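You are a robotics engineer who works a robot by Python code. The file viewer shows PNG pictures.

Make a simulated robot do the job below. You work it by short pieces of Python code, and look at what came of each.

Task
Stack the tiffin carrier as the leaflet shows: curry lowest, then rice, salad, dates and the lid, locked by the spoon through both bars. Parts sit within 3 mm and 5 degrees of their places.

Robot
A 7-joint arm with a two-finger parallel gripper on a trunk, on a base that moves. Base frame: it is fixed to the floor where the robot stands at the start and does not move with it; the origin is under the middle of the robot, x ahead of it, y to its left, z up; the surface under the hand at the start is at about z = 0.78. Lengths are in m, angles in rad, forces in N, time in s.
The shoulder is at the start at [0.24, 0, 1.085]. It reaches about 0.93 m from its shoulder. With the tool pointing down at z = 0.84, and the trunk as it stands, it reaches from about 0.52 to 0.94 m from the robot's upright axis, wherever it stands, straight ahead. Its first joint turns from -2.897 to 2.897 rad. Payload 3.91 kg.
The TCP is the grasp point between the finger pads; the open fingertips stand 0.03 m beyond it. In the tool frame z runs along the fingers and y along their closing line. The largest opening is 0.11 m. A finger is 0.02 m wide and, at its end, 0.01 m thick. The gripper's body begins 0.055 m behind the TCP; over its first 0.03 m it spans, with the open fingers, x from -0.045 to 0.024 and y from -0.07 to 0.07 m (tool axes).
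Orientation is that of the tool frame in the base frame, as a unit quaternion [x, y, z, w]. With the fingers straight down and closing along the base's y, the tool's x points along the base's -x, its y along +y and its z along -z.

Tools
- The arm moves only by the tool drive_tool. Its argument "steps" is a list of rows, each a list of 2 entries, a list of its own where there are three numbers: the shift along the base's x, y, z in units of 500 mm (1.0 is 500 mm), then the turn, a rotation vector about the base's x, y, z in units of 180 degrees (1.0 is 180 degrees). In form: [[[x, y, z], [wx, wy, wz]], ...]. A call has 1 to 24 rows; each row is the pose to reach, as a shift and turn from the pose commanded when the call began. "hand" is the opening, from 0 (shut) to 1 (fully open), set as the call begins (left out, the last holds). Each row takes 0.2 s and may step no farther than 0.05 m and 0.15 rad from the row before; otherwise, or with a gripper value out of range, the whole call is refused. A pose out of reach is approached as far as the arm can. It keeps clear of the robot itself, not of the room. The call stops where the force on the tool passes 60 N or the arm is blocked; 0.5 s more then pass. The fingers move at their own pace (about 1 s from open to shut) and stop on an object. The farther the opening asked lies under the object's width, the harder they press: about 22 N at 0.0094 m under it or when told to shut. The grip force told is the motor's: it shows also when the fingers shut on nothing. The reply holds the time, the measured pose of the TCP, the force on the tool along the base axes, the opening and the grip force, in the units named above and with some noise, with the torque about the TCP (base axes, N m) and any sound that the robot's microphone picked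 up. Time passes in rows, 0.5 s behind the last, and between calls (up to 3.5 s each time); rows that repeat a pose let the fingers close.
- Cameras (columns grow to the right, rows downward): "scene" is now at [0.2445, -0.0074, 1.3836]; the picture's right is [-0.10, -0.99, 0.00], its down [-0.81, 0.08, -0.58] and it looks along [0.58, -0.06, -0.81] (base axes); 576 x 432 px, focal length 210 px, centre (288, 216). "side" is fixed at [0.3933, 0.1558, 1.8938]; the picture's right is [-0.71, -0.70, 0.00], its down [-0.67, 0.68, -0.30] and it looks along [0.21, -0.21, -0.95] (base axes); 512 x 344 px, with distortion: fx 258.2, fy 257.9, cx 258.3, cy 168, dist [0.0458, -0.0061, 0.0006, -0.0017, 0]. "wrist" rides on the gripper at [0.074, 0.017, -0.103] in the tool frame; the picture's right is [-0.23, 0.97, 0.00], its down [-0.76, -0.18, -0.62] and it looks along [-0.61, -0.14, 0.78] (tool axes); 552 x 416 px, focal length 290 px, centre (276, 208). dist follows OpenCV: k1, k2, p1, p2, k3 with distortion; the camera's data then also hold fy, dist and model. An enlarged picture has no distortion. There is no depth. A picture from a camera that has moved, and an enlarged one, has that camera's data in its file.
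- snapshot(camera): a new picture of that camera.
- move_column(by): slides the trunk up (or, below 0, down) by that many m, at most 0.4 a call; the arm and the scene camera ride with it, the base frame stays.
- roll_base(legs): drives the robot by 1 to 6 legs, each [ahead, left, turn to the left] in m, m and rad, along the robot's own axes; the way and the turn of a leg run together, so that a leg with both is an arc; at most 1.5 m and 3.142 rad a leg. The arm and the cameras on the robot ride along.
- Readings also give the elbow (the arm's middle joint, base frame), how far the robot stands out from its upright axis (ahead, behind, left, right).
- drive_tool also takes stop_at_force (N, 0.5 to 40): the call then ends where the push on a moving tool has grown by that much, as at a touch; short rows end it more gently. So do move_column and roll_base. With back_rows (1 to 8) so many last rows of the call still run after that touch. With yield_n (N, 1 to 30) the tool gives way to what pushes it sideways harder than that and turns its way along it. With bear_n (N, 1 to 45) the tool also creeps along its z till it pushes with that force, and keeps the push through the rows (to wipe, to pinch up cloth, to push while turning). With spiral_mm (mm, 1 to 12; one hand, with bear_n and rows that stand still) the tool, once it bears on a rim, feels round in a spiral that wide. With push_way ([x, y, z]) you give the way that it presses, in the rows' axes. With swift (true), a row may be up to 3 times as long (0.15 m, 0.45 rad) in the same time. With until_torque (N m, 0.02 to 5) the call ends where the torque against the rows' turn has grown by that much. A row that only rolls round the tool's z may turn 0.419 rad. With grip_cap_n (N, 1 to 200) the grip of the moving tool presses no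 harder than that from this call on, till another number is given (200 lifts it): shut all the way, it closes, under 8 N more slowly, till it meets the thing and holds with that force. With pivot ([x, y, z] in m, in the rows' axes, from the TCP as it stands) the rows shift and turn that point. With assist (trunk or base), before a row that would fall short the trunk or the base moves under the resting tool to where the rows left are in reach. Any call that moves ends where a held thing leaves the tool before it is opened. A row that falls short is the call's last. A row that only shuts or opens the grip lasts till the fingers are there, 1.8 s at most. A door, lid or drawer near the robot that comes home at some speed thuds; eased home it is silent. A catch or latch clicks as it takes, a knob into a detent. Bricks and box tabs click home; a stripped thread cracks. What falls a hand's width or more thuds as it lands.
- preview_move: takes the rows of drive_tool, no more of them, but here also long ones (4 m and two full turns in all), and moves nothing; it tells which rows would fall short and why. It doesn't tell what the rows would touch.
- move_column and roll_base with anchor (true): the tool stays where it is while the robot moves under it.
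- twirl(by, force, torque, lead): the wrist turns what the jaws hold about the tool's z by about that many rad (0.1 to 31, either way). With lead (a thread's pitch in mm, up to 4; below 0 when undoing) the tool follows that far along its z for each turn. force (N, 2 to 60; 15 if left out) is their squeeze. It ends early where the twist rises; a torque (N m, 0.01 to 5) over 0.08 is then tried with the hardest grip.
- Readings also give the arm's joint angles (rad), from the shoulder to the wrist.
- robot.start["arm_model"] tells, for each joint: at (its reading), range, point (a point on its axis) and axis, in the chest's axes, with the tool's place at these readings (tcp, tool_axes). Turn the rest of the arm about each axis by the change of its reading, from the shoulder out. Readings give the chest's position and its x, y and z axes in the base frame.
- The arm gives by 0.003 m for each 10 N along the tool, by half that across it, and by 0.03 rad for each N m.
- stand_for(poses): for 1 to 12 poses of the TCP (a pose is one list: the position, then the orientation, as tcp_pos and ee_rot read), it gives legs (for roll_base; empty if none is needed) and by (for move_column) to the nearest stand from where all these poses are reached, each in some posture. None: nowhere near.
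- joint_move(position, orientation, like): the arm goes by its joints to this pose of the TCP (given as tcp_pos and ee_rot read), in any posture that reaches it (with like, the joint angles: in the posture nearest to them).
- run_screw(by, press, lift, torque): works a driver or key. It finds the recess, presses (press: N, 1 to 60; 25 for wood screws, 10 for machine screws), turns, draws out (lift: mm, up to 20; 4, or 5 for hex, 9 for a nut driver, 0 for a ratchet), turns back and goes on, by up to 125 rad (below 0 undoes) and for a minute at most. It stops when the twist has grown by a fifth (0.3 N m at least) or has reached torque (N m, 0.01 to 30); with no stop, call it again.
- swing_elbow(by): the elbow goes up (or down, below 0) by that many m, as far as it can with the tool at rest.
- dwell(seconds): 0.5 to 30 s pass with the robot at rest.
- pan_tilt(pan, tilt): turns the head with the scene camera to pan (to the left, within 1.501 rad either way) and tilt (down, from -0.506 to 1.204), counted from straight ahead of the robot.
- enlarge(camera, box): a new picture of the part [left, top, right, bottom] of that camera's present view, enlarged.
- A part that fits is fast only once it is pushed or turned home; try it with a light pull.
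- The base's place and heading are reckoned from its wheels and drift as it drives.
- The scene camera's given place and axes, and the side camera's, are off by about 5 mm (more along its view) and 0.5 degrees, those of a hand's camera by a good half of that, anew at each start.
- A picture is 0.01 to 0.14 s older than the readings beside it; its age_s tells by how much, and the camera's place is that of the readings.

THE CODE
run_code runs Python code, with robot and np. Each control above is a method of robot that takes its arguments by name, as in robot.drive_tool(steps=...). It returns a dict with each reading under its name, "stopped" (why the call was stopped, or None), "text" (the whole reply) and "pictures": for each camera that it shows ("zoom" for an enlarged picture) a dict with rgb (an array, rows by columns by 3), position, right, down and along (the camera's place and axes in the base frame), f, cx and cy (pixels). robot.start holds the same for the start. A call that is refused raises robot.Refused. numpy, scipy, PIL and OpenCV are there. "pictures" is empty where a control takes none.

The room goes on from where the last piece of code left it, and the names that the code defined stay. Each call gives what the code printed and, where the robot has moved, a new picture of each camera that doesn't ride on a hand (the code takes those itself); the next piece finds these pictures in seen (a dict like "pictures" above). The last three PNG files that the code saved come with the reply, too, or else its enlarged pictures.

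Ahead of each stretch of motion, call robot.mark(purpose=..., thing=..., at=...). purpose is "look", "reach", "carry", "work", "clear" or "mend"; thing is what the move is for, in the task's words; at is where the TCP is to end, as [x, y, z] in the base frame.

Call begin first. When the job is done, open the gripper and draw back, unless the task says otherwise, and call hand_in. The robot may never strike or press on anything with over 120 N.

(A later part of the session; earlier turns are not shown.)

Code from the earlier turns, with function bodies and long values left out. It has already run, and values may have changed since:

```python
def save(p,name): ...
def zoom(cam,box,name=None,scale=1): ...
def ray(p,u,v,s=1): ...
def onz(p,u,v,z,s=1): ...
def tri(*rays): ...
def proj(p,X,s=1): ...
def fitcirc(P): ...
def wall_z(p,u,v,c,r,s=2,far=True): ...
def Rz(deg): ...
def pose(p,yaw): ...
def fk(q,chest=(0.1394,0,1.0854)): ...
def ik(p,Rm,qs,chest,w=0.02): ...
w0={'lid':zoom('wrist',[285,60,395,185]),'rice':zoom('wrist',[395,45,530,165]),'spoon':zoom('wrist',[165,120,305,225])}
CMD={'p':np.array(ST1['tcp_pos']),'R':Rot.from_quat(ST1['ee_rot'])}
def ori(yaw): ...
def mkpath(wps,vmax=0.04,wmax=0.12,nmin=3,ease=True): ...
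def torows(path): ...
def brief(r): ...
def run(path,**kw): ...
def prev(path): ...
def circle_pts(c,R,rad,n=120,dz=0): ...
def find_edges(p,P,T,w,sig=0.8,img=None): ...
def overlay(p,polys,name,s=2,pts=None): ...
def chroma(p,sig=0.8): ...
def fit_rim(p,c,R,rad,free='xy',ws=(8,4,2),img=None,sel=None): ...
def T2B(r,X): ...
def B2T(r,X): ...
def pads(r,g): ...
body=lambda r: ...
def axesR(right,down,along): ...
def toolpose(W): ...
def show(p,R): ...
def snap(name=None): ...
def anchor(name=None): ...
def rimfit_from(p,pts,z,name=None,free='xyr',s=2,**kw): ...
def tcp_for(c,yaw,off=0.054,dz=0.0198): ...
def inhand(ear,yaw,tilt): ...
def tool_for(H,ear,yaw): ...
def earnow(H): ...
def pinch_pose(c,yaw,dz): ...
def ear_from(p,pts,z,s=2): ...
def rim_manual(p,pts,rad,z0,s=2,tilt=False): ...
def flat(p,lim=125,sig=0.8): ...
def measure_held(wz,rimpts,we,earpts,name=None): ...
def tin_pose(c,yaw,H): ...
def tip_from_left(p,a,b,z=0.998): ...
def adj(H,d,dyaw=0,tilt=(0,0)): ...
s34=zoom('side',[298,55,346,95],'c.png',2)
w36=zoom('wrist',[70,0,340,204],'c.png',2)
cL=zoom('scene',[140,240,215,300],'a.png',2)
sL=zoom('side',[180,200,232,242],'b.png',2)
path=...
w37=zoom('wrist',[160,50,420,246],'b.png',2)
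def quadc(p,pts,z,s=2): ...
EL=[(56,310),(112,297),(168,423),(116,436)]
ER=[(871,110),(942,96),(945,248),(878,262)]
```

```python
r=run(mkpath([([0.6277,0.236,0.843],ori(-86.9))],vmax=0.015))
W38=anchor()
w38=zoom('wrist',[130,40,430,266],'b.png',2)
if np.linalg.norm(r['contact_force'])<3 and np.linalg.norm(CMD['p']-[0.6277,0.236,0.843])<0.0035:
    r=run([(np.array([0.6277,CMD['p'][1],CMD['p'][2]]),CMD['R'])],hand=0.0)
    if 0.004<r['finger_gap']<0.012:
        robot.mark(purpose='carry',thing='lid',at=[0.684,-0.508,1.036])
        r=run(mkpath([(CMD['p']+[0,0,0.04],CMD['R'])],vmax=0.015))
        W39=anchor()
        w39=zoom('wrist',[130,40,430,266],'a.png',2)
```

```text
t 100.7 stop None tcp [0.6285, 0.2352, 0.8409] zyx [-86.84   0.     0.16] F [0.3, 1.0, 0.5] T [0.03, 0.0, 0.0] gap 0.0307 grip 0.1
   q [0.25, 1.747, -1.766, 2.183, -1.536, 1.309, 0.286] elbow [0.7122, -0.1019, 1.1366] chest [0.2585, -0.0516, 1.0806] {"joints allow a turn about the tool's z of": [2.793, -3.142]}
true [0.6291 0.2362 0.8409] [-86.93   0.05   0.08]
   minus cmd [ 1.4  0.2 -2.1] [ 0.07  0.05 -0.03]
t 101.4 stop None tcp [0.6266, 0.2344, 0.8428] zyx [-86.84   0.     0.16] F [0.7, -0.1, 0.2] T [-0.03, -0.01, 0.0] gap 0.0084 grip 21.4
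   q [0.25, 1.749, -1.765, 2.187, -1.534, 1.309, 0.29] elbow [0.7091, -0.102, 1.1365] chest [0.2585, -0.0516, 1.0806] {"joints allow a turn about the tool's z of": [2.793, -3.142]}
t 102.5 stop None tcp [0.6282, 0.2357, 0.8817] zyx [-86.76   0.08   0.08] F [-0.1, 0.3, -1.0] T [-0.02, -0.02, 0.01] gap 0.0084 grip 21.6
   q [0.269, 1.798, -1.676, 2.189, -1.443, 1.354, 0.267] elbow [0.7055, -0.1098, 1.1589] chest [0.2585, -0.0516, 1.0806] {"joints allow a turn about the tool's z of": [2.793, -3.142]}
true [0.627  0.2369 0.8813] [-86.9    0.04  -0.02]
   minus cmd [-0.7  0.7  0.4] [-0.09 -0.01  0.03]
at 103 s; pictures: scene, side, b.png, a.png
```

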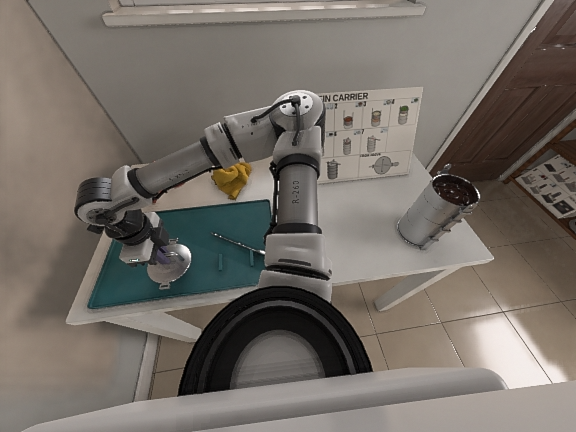

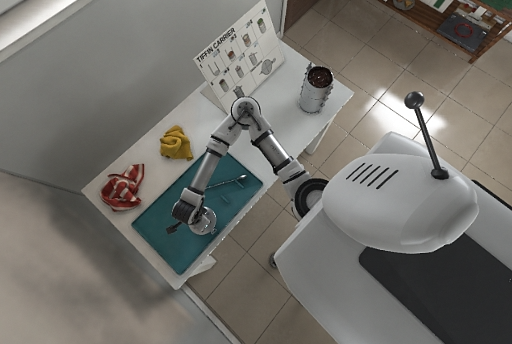

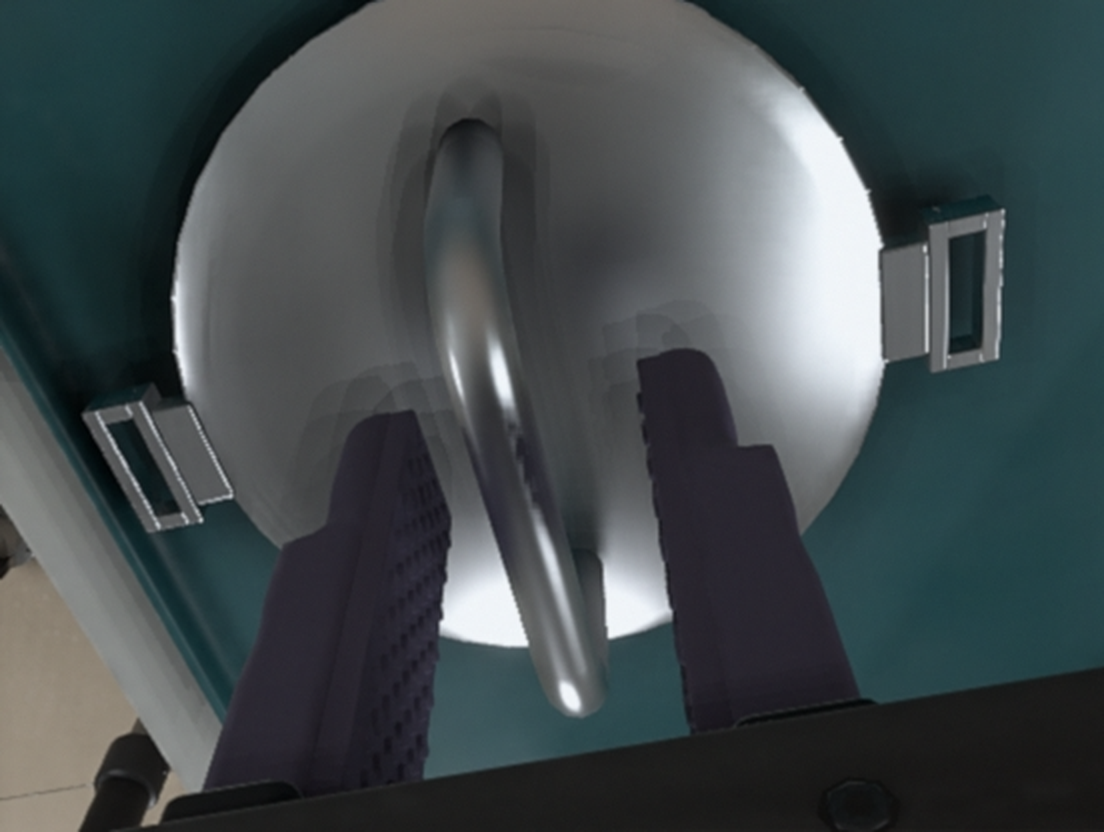

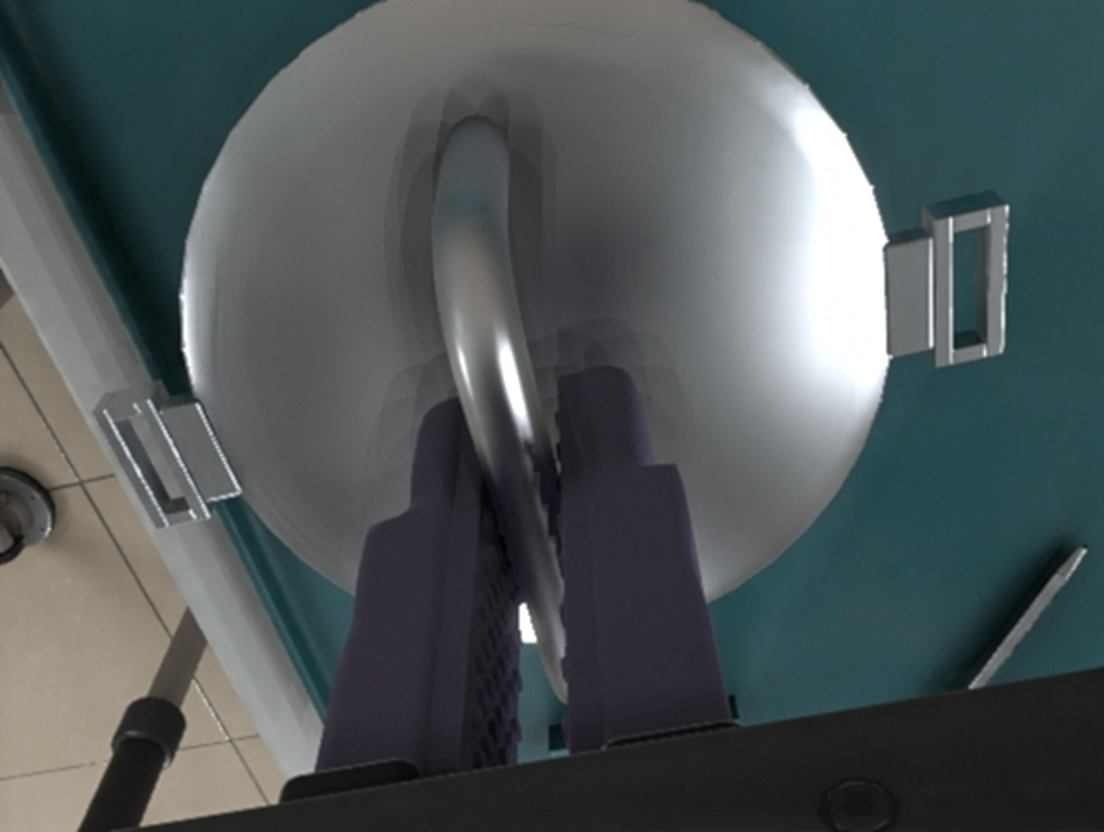

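```python
from scipy.optimize import brentq
EL=[(93,411),(152,398),(210,515),(158,529)]; ER=[(932,219),(1008,203),(1003,353),(937,368)]
z=brentq(lambda z:np.linalg.norm(quadc(w39,ER,z)-quadc(w39,EL,z))-0.1314,0.8,0.86)
A=quadc(w39,ER,z); B=quadc(w39,EL,z); d=A-B; yaw=np.degrees(np.arctan2(d[1],d[0])); print(A,B,yaw)
H=inhand(A,yaw,(0,0)); print(H[0],CMD['R'].inv().apply(B-CMD['p']))
TIP=np.array([0.7495,-0.5155,0.998]); FY=-6.15
top=tool_for(H,TIP+[0,0,0.030],FY); show(*top)
wps=[([0.633,0.19,0.94],ori(-87.5)),([0.66,-0.05,1.03],ori(-90)),([0.678,-0.35,1.085],ori(-94.5)),top]
path=mkpath(wps,vmax=0.0425,wmax=0.12); t=prev(path)
if 'every row' in t:
    r=run(path)
    W40=anchor('c.png')
    w40L=zoom('wrist',[140,110,250,200],'a.png',2); w40R=zoom('wrist',[340,50,450,160],'b.png',2)
    e,R=earnow(H); print('ear',e,R.as_euler('zyx',degrees=True))
```

```text
[0.693 0.241 0.83 ] [0.5618 0.2335 0.83  ] 3.250044507465509
[0.0005 0.0661 0.0513] [ 0.0001 -0.0653  0.0514]
[ 0.6838 -0.5087  1.0794] [-96.3    0.05  -0.01]
20 rows: every row is in reach
t 107.0 stop None tcp [0.6824, -0.5107, 1.0797] zyx [-96.     0.07   0.25] F [0.7, 0.4, -0.6] T [0.0, 0.0, -0.02] gap 0.0084 grip 22.4
   q [1.684, 1.852, -1.365, 1.384, -1.323, 1.82, -1.705] elbow [0.3543, -0.3952, 1.1889] chest [0.2586, -0.0516, 1.0805] {"joints allow a turn about the tool's z of": [1.571, -1.222]}
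true [ 0.6825 -0.5102  1.0798] [-95.98   0.18   0.14]
   minus cmd [-1.3 -1.5  0.4] [0.15 0.13 0.32]
ear [ 0.7481 -0.5165  1.0283] [-5.8306  0.1297  0.1519]
at 107 s; pictures: scene, side, c.png, a.png, b.png
```

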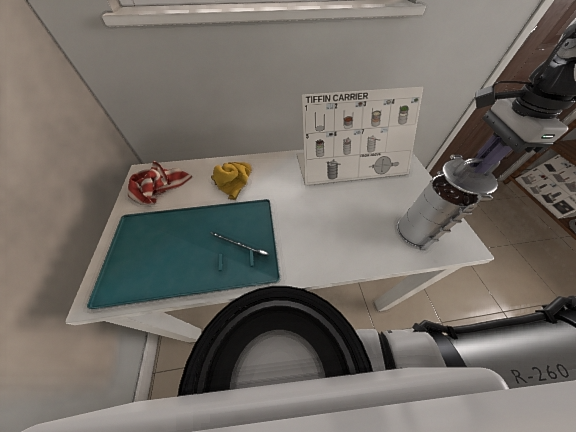

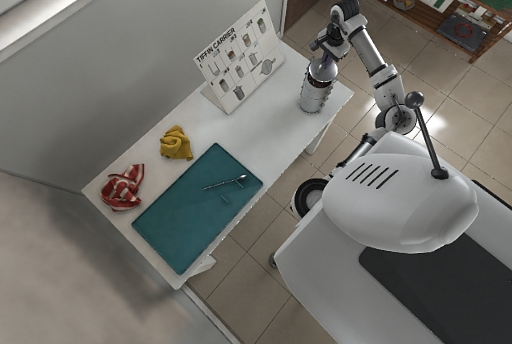

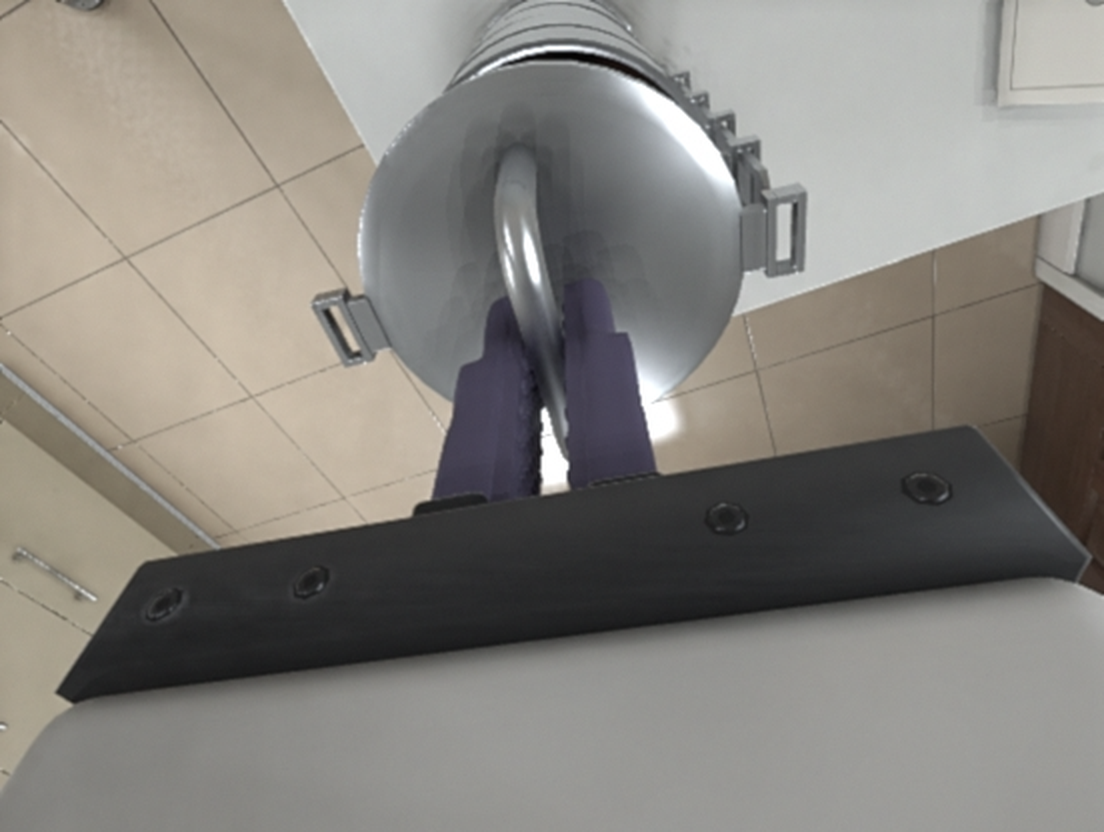

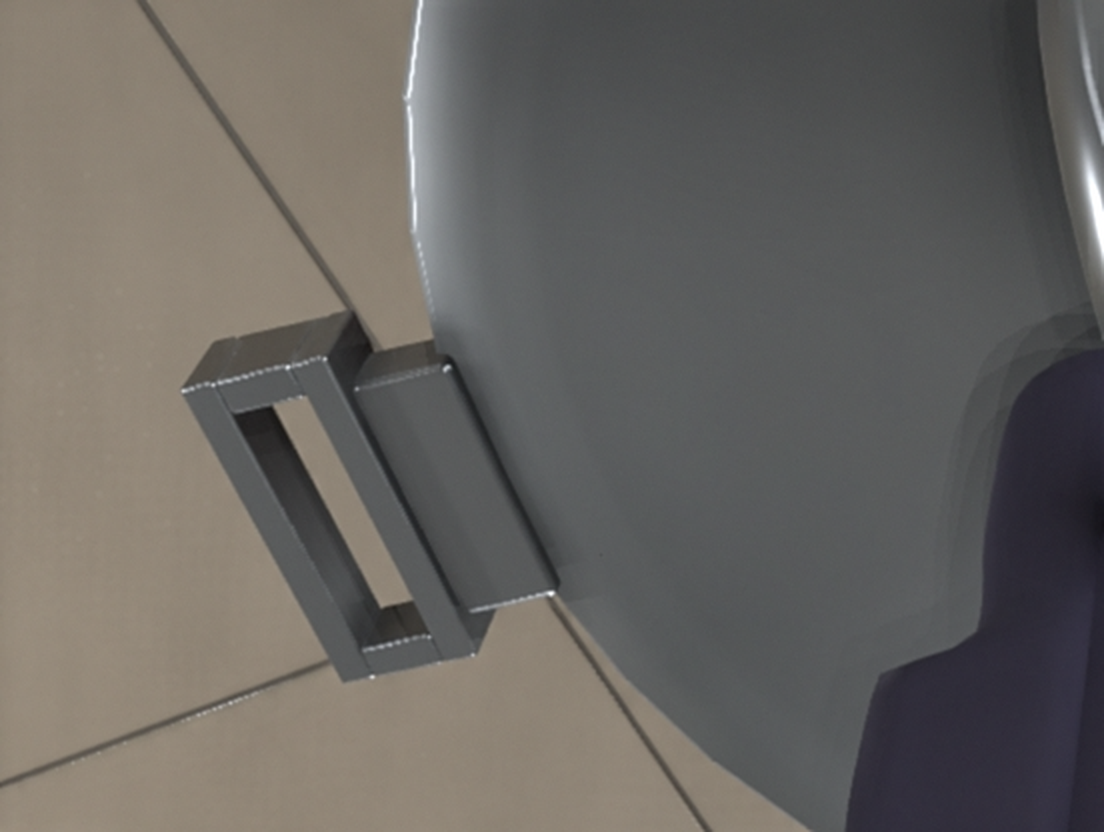

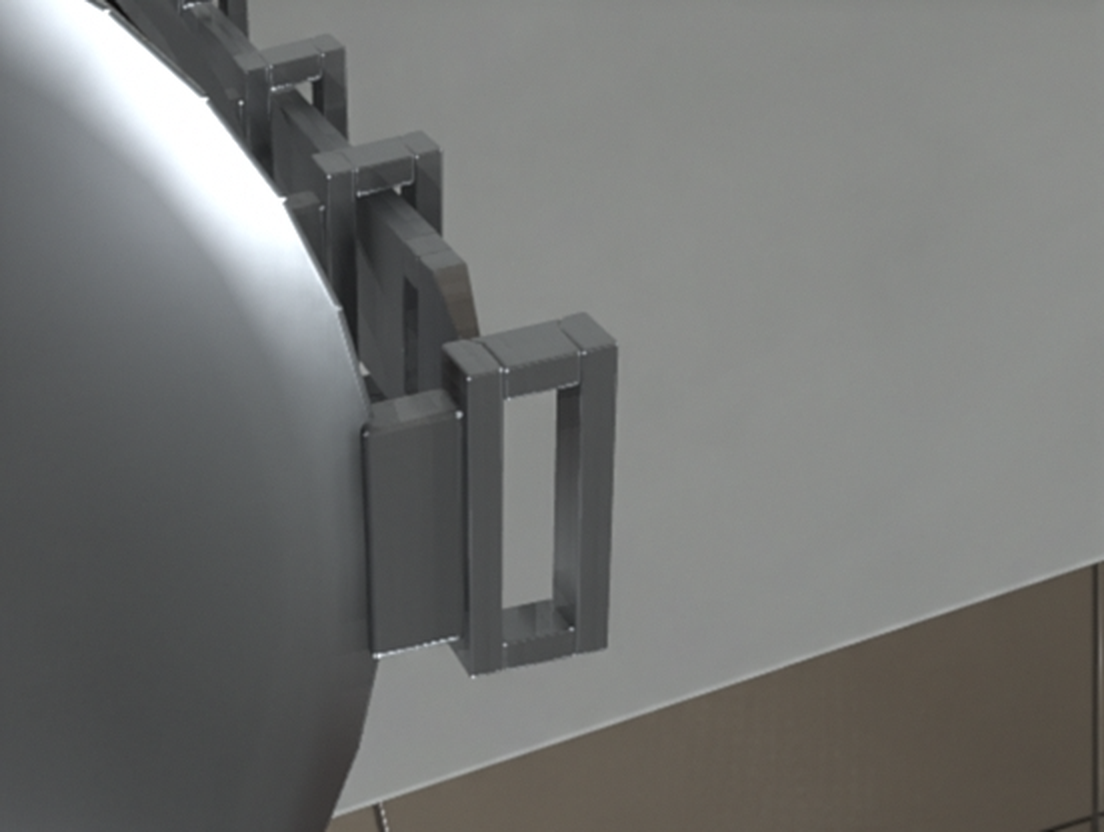

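```python
A=quadc(w40R,[(468,377),(618,346),(607,647),(472,676)],e[2]); B=quadc(w40L,[(181,391),(326,358),(476,654),(345,681)],e[2]); print(A,B,np.linalg.norm(A-B),np.degrees(np.arctan2(*(A-B)[[1,0]])))
u=Rz(FY).apply([0,1,0])
print('bar from shoulder',onz(w40R,454,267,0.990,2)-0.008*u,'from dates ear',onz(w40R,384,163,0.971,2)-0.01165*u)
tp=tool_for(H,[0.7497,-0.5155,1.0085],FY)
r=run(mkpath([tp],vmax=0.012))
W41=anchor()
w41R=zoom('wrist',[340,50,450,160],'a.png',2)
c41=zoom('scene',[425,155,497,220],'b.png',2)
s41=zoom('side',[298,55,346,95],'c.png',2)
e,R=earnow(H); print('ear',e,R.as_euler('zyx',degrees=True))
```

```text
[ 0.7481 -0.5164  1.0283] [ 0.6167 -0.5035  1.0283] 0.13199949181399714 -5.635444607988963
bar from shoulder [ 0.7523 -0.519   0.99  ] from dates ear [ 0.7514 -0.5186  0.971 ]
t 108.0 stop None tcp [0.6835, -0.5084, 1.0585] zyx [-96.49   0.08   0.09] F [-0.3, -1.0, -1.2] T [0.04, 0.01, 0.03] gap 0.0084 grip 22.4
   q [1.691, 1.826, -1.382, 1.422, -1.339, 1.791, -1.679] elbow [0.3496, -0.3978, 1.1782] chest [0.2585, -0.0515, 1.0805] {"joints allow a turn about the tool's z of": [2.094, -1.222]}
true [ 0.6825 -0.5082  1.0602] [-96.55   0.19   0.05]
   minus cmd [-1.5  0.5  0.3] [ 0.06  0.14 -0.25]
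ear [ 0.7481 -0.5152  1.0087] [-6.3995  0.1423  0.0563]
at 108 s; pictures: scene, side, a.png, b.png, c.png
```

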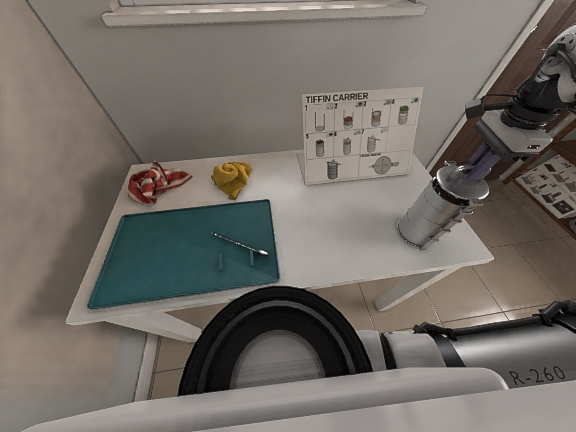

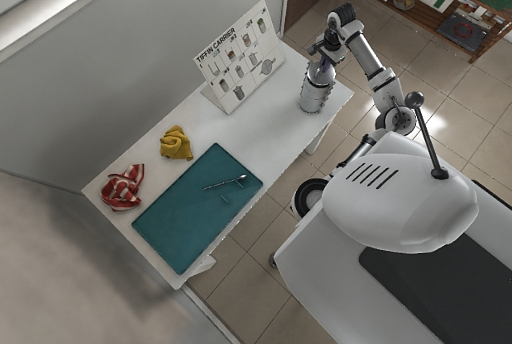

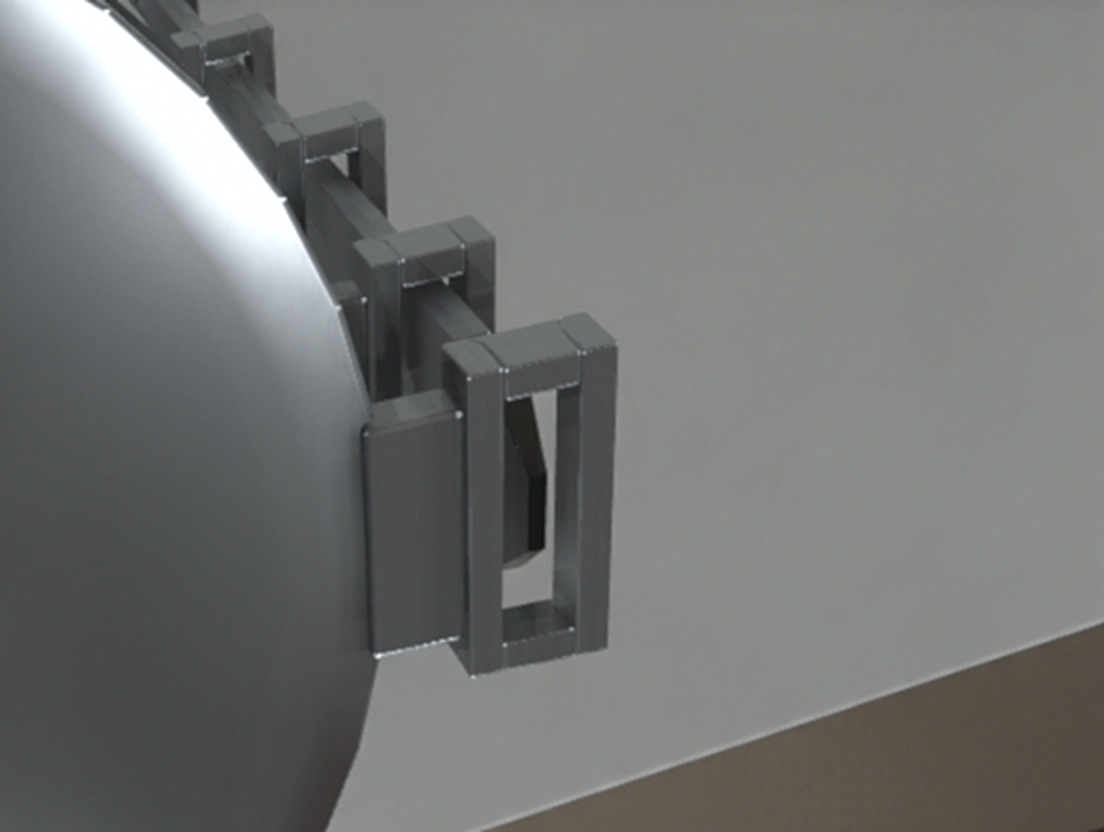

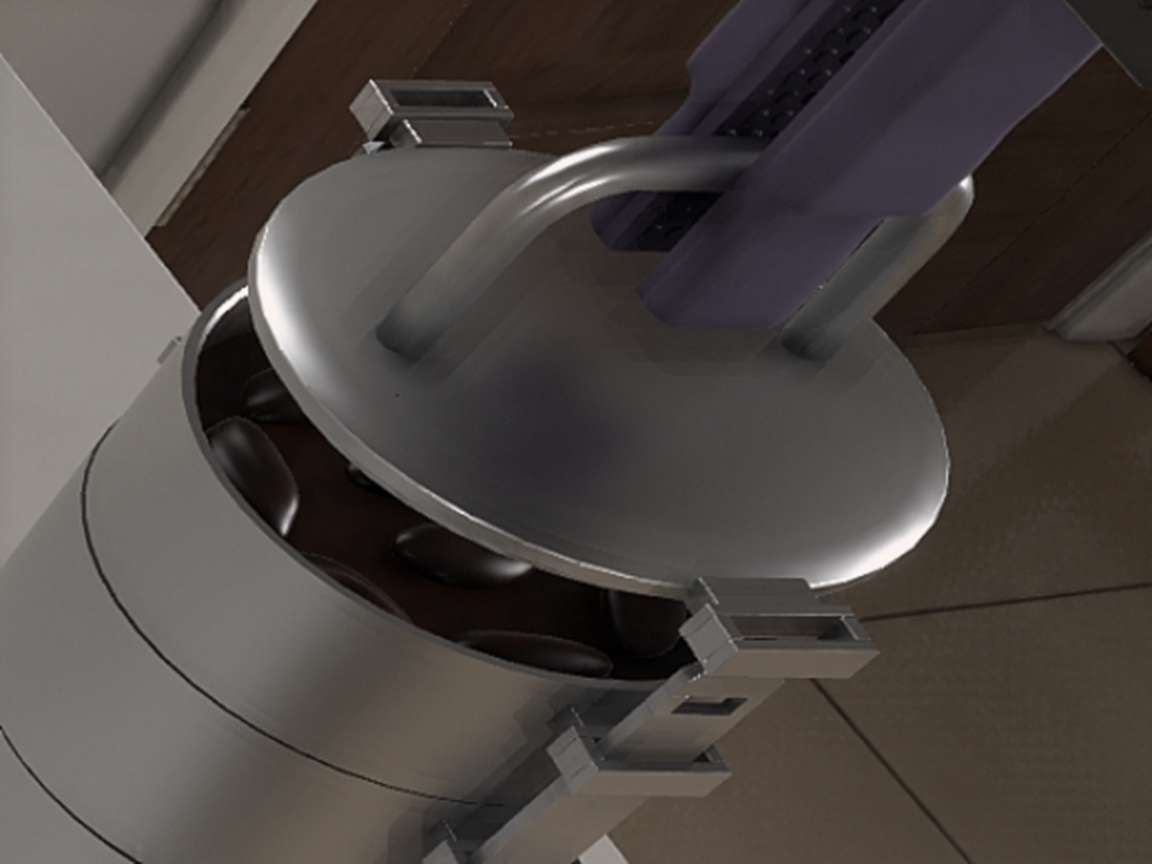

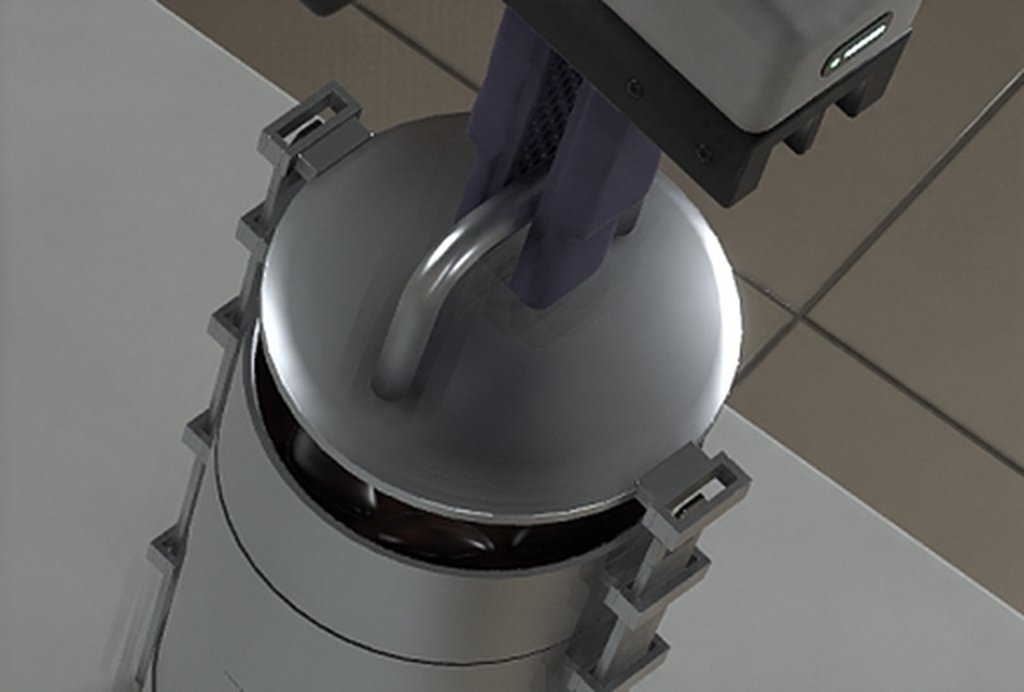

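```python
for z in (0.998,1.0,1.002): print(z,onz(w41R,536,513,z,2)-e)
print('dates ear tri',tri(ray(w40R,384,163,2),ray(w41R,432,250,2)))
sl=tri(ray(c41,710,706,2),ray(s34,680,541,2))[0]; en=tri(ray(c41,791,626,2),ray(s41,705,492,2))[0]; ef=tri(ray(c41,442,98,2),ray(s41,315,115,2))[0]
print('slot',sl,'near ear-slot',en-sl,'far',ef-sl)
print('near dates ear',tri(ray(c41,654,760,2),ray(s41,660,580,2))[0]-sl)
```

```text
0.998 [ 0.0024 -0.0048 -0.0107]
1.0 [ 0.0019 -0.0038 -0.0087]
1.002 [ 0.0014 -0.0028 -0.0067]
dates ear tri (array([ 0.7501, -0.5043,  0.98  ]), [0.0007, 0.0007])
slot [ 0.6158 -0.4953  1.0013] near ear-slot [-0.0014  0.0035  0.0232] far [ 0.1305 -0.0149  0.0197]
near dates ear [-0.    -0.    -0.015]
at 108 s; pictures: none, as the robot has not moved
```

```python
p,R=adj(H,[0.0016,-0.0034,0],0.1,(0,-0.1))
path=[(p+[0,0,-dz],R) for dz in (0,0.001,0.005,0.012,0.020,0.024,0.027,0.030,0.033,0.035)]
r=run(path,stop_at_force=3.5)
W42=anchor()
w42R=zoom('wrist',[340,50,450,160],'a.png',2)
c42=zoom('scene',[420,160,492,225],'b.png',2)
s42=zoom('side',[296,58,344,98],'c.png',2)
e,R=earnow(H); print('ear',e,R.as_euler('zyx',degrees=True))
```

```text
time: 110.3
tcp_pos: [0.6857, -0.5143, 1.0357]
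ee_rot: [0.747, 0.665, 0.002, -0.002]
contact_force: [-0.1, 2.7, -1.4]
wrist_torque: [0.13, -0.06, -0.08]
finger_gap: 0.0082
grasp_force: 21.9
joint angles: [1.691, 1.792, -1.41, 1.428, -1.365, 1.761, -1.682]
elbow: [0.3498, -0.3989, 1.1688]
joints allow a turn about the tool's z of: [2.793, -1.222]
trunk travel left (down, up): [-0.596, 0.086]
robot x, y, heading: [0.1161, -0.0465, -0.003]
stands out: [0.626, 0.34, 0.34, 0.51]
chest position: [0.2585, -0.0514, 1.0804]
chest axes: [[1.0, -0.0011, -0.0001], [0.0011, 1.0, -0.0002], [0.0001, 0.0002, 1.0]]
head pan, tilt: [-0.099, 0.948]
stopped in row 8: the force on the tool changed by as much as was asked; the commanded pose now lies on the row's line, as far along as the tool got
t 110.3 stop stopped in row 8: the force on the tool changed by as much as was asked; the commanded pose now lies on the row's line, as far along as the tool got tcp [0.6857, -0.5143, 1.0357] zyx [-96.65  -0.02   0.32] F [-0.1, 2.7, -1.4] T [0.13, -0.06, -0.08] gap 0.0082 grip 21.9
   q [1.691, 1.792, -1.41, 1.428, -1.365, 1.761, -1.682] elbow [0.3498, -0.3989, 1.1688] chest [0.2585, -0.0514, 1.0804] {"joints allow a turn about the tool's z of": [2.793, -1.222], 'stopped in row 8': "the force on the tool changed by as much as was asked; the commanded pose now lies on the row's line, as far along as the tool got"}
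true [ 0.6854 -0.5132  1.0348] [-96.55   0.12   0.35]
   minus cmd [-0.3  1.1 -0.9] [0.03 0.14 0.1 ]
ear [ 0.751  -0.52    0.9833] [-6.397   0.079   0.3633]
at 110 s; pictures: scene, side, a.png, b.png, c.png
```

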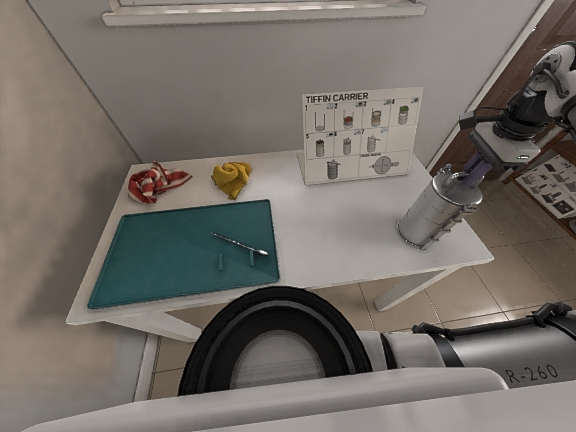

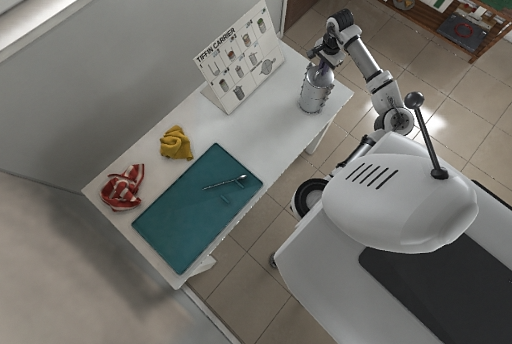

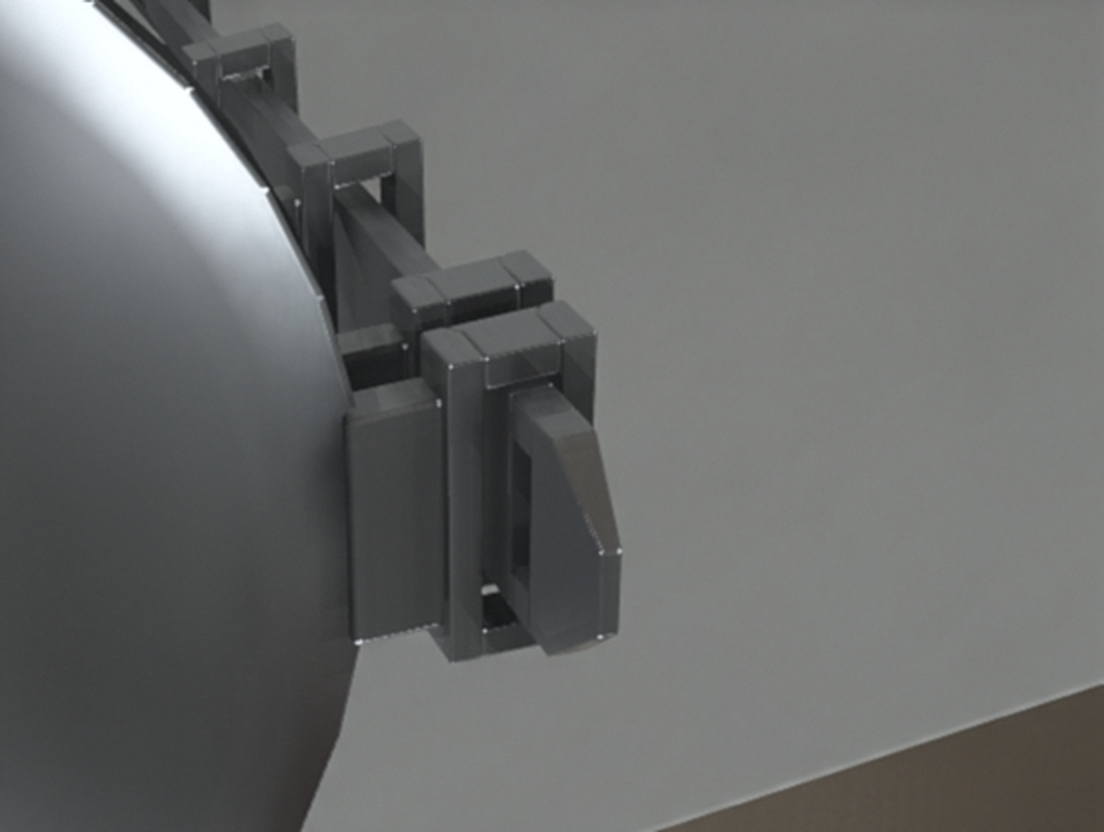

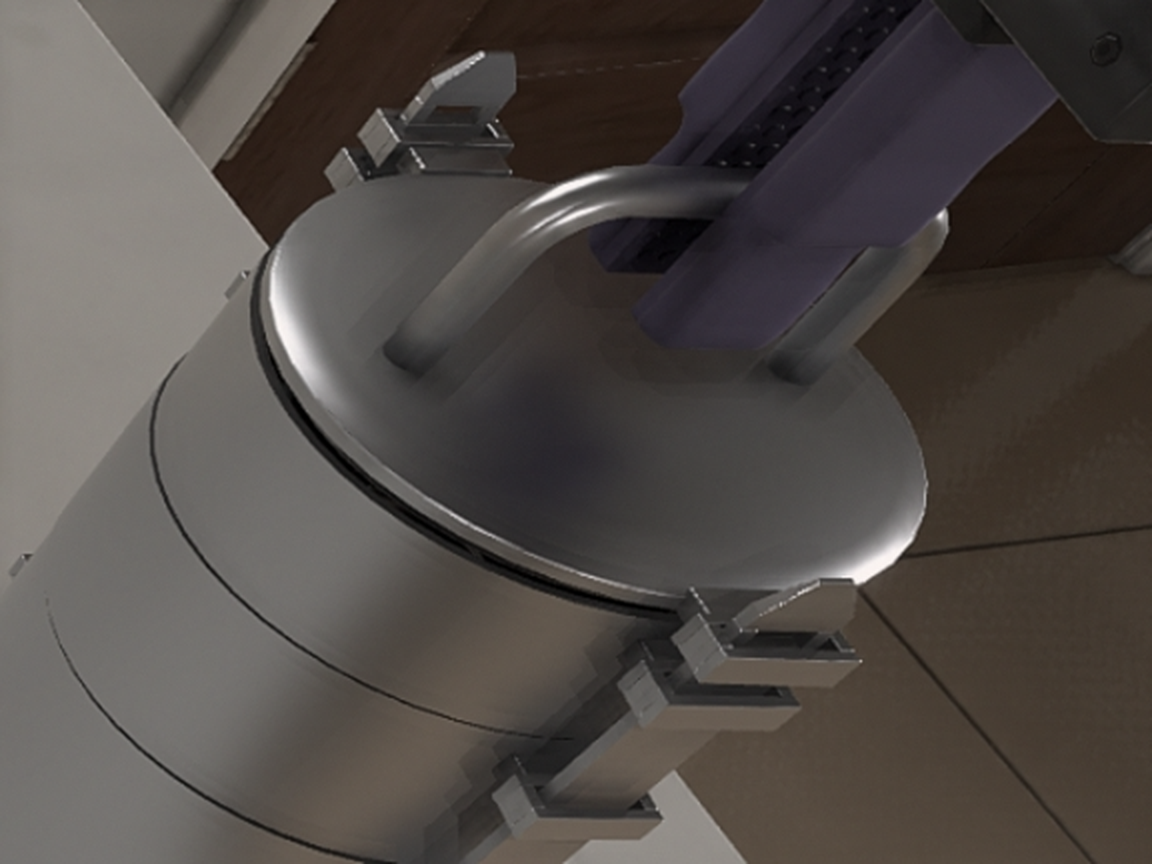

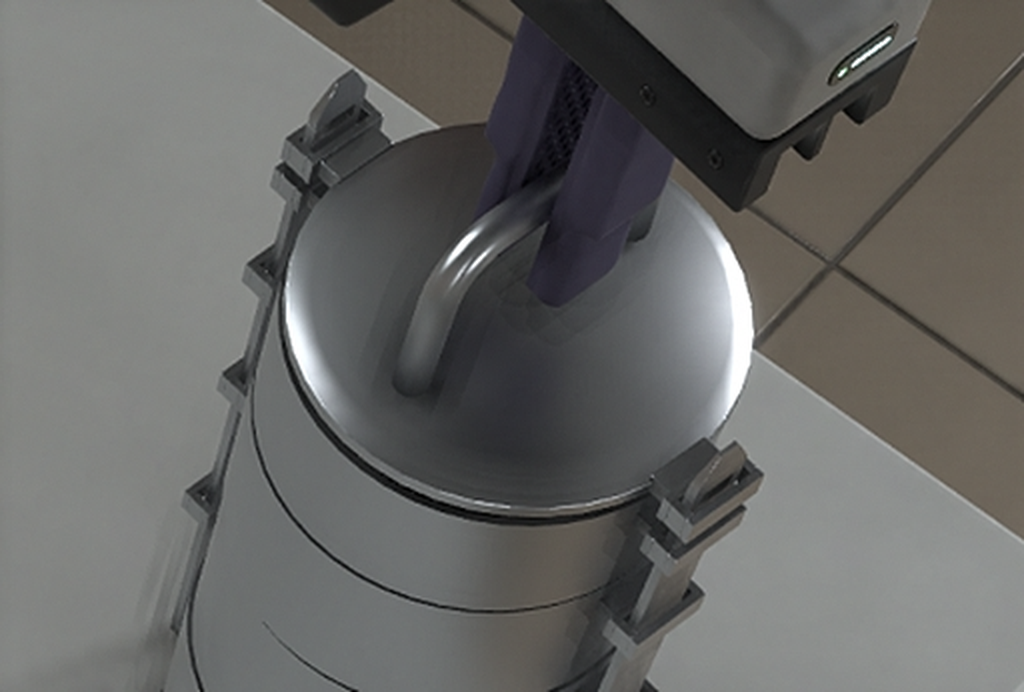

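```python
p,R=adj(H,[0.0,0.0013,0],0.1,(-0.1,0))
path=[(p+[0,0,-dz],R) for dz in (0.0005,0.002,0.0035,0.005,0.0065,0.008)]
r=run(path,stop_at_force=5)
W43=anchor()
w43R=zoom('wrist',[340,50,450,160],'a.png',2)
c43=zoom('scene',[420,160,492,225],'b.png',2)
e,R=earnow(H); print('ear',e,R.as_euler('zyx',degrees=True))
```

```text
time: 111.9
tcp_pos: [0.6847, -0.5116, 1.0328]
ee_rot: [0.747, 0.665, 0.0, 0.004]
contact_force: [0.2, -1.2, -0.2]
wrist_torque: [-0.02, 0.0, 0.02]
finger_gap: 0.0082
grasp_force: 22.2
joint angles: [1.7, 1.791, -1.408, 1.45, -1.374, 1.747, -1.669]
elbow: [0.3464, -0.4013, 1.1644]
joints allow a turn about the tool's z of: [2.793, -1.222]
trunk travel left (down, up): [-0.596, 0.086]
robot x, y, heading: [0.1161, -0.0465, -0.003]
stands out: [0.626, 0.34, 0.34, 0.508]
chest position: [0.2585, -0.0515, 1.0804]
chest axes: [[1.0, -0.0011, 0.0], [0.0011, 1.0, 0.0], [0.0, 0.0, 1.0]]
head pan, tilt: [-0.099, 0.948]
stopped in row 5: the force on the tool changed by as much as was asked; the commanded pose now lies on the row's line, as far along as the tool got
t 111.9 stop stopped in row 5: the force on the tool changed by as much as was asked; the commanded pose now lies on the row's line, as far along as the tool got tcp [0.6847, -0.5116, 1.0328] zyx [-96.65  -0.3   -0.34] F [0.2, -1.2, -0.2] T [-0.02, 0.0, 0.02] gap 0.0082 grip 22.2
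   q [1.7, 1.791, -1.408, 1.45, -1.374, 1.747, -1.669] elbow [0.3464, -0.4013, 1.1644] chest [0.2585, -0.0515, 1.0804] {"joints allow a turn about the tool's z of": [2.793, -1.222], 'stopped in row 5': "the force on the tool changed by as much as was asked; the commanded pose now lies on the row's line, as far along as the tool got"}
true [ 0.6861 -0.5114  1.0331] [-96.7   -0.4   -0.46]
   minus cmd [1.4 0.2 0.3] [-0.12 -0.1  -0.05]
ear [ 0.7522 -0.5191  0.9823] [-6.5506 -0.4487 -0.4531]
at 112 s; pictures: scene, side, a.png, b.png
```

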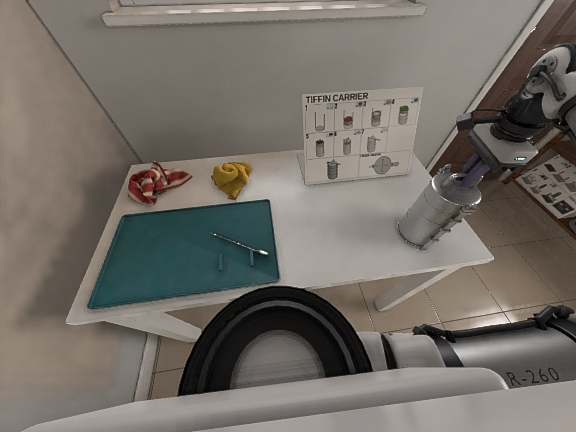

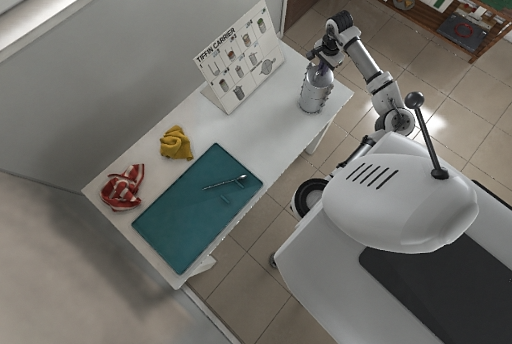

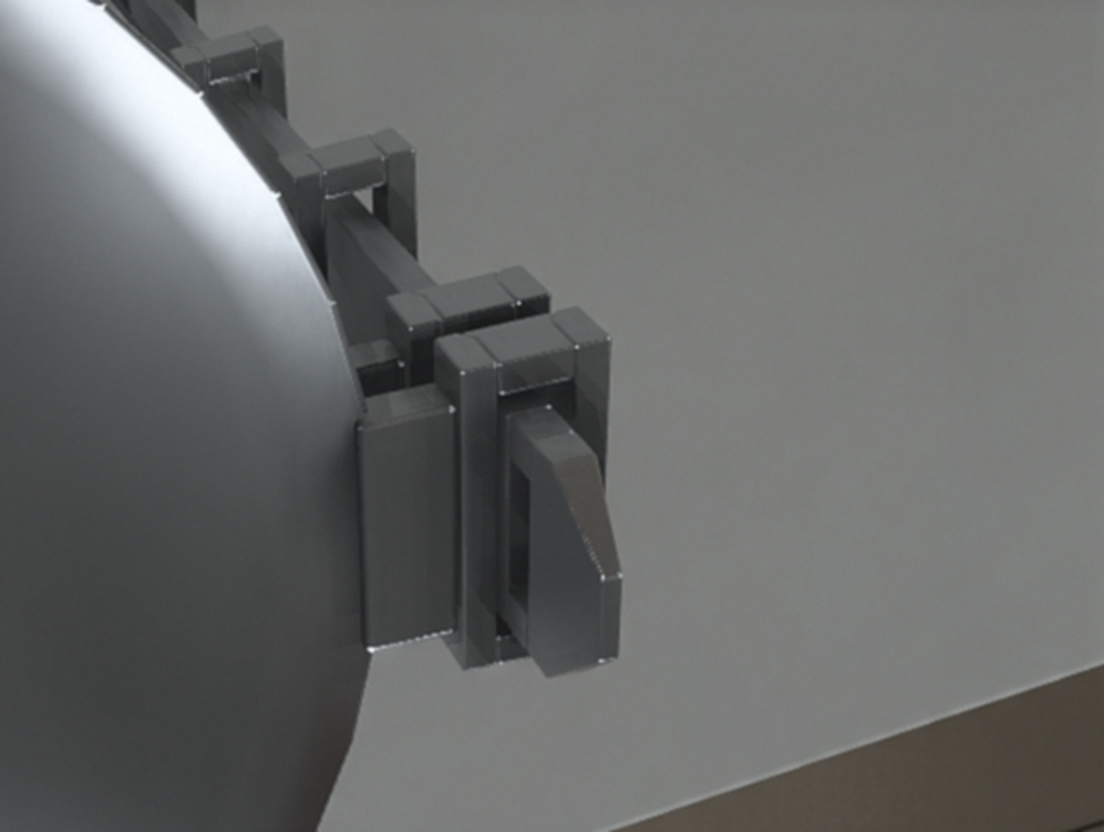

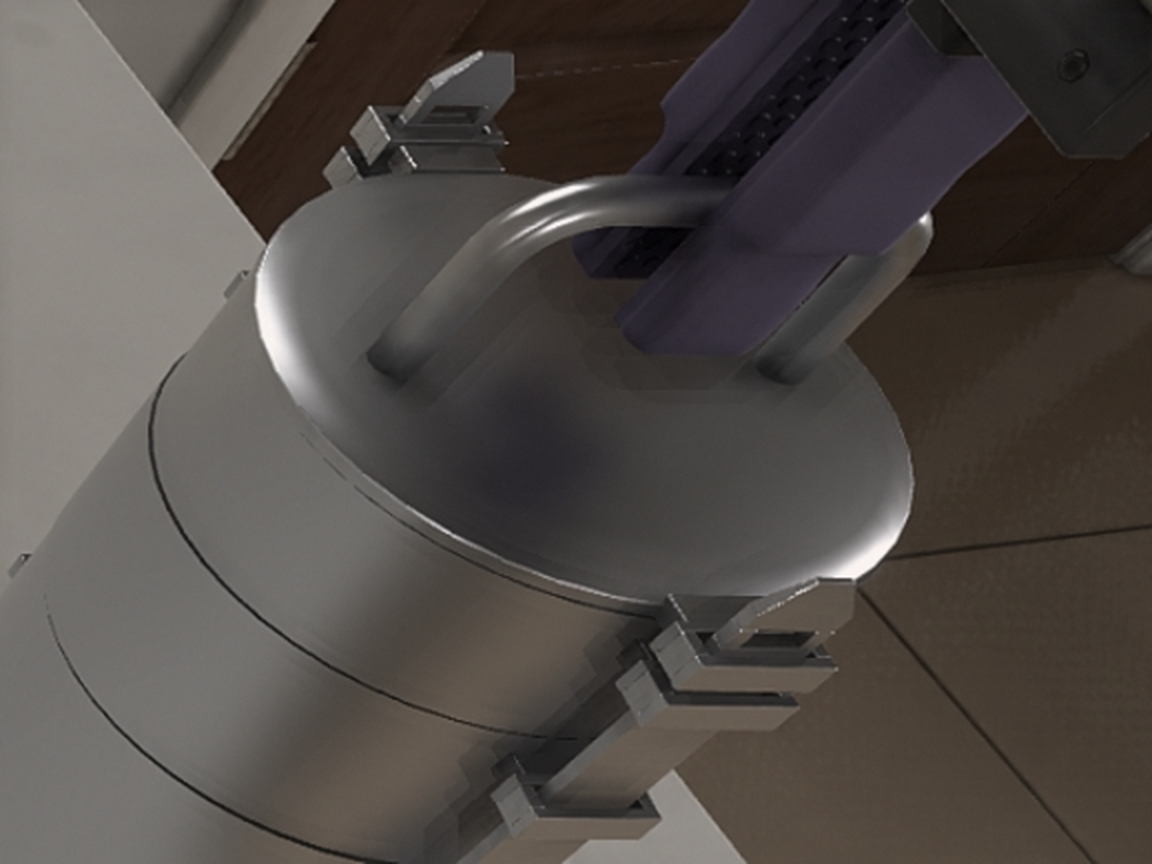

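```python
robot.mark(purpose='clear',thing='lid',at=[0.686,-0.511,1.085])
p=CMD['p'].copy(); R=CMD['R']
path=[(p+[-0.0003,0,0],R)]*3+mkpath([(p+[0,0,0.055],R)],vmax=0.03)
r=run(path,hand=0.25)
W44=anchor()
w44=zoom('wrist',[160,10,420,206],'a.png',2)
c44=zoom('scene',[420,158,492,223],'b.png',2)
s44=zoom('side',[296,58,344,98])
w44L=zoom('wrist',[165,95,240,170]); w44R=zoom('wrist',[335,45,410,120])
cS=zoom('scene',[205,220,281,277],'c.png',2); sS=zoom('side',[196,164,256,204])
```

```text
t 114.0 stop None tcp [0.6849, -0.5108, 1.0847] zyx [-96.65  -0.47  -0.35] F [-0.9, 0.0, 0.3] T [-0.02, 0.01, -0.01] gap 0.0271 grip 0.1
   q [1.677, 1.861, -1.358, 1.377, -1.325, 1.817, -1.693] elbow [0.3513, -0.3935, 1.1902] chest [0.2585, -0.0516, 1.0805] {"joints allow a turn about the tool's z of": [1.571, -1.222]}
true [ 0.6851 -0.5097  1.0855] [-96.76  -0.29  -0.36]
   minus cmd [-1.   1.7 -2.6] [ 0.1   0.11 -0.06]
at 114 s; pictures: scene, side, a.png, b.png, c.png
```

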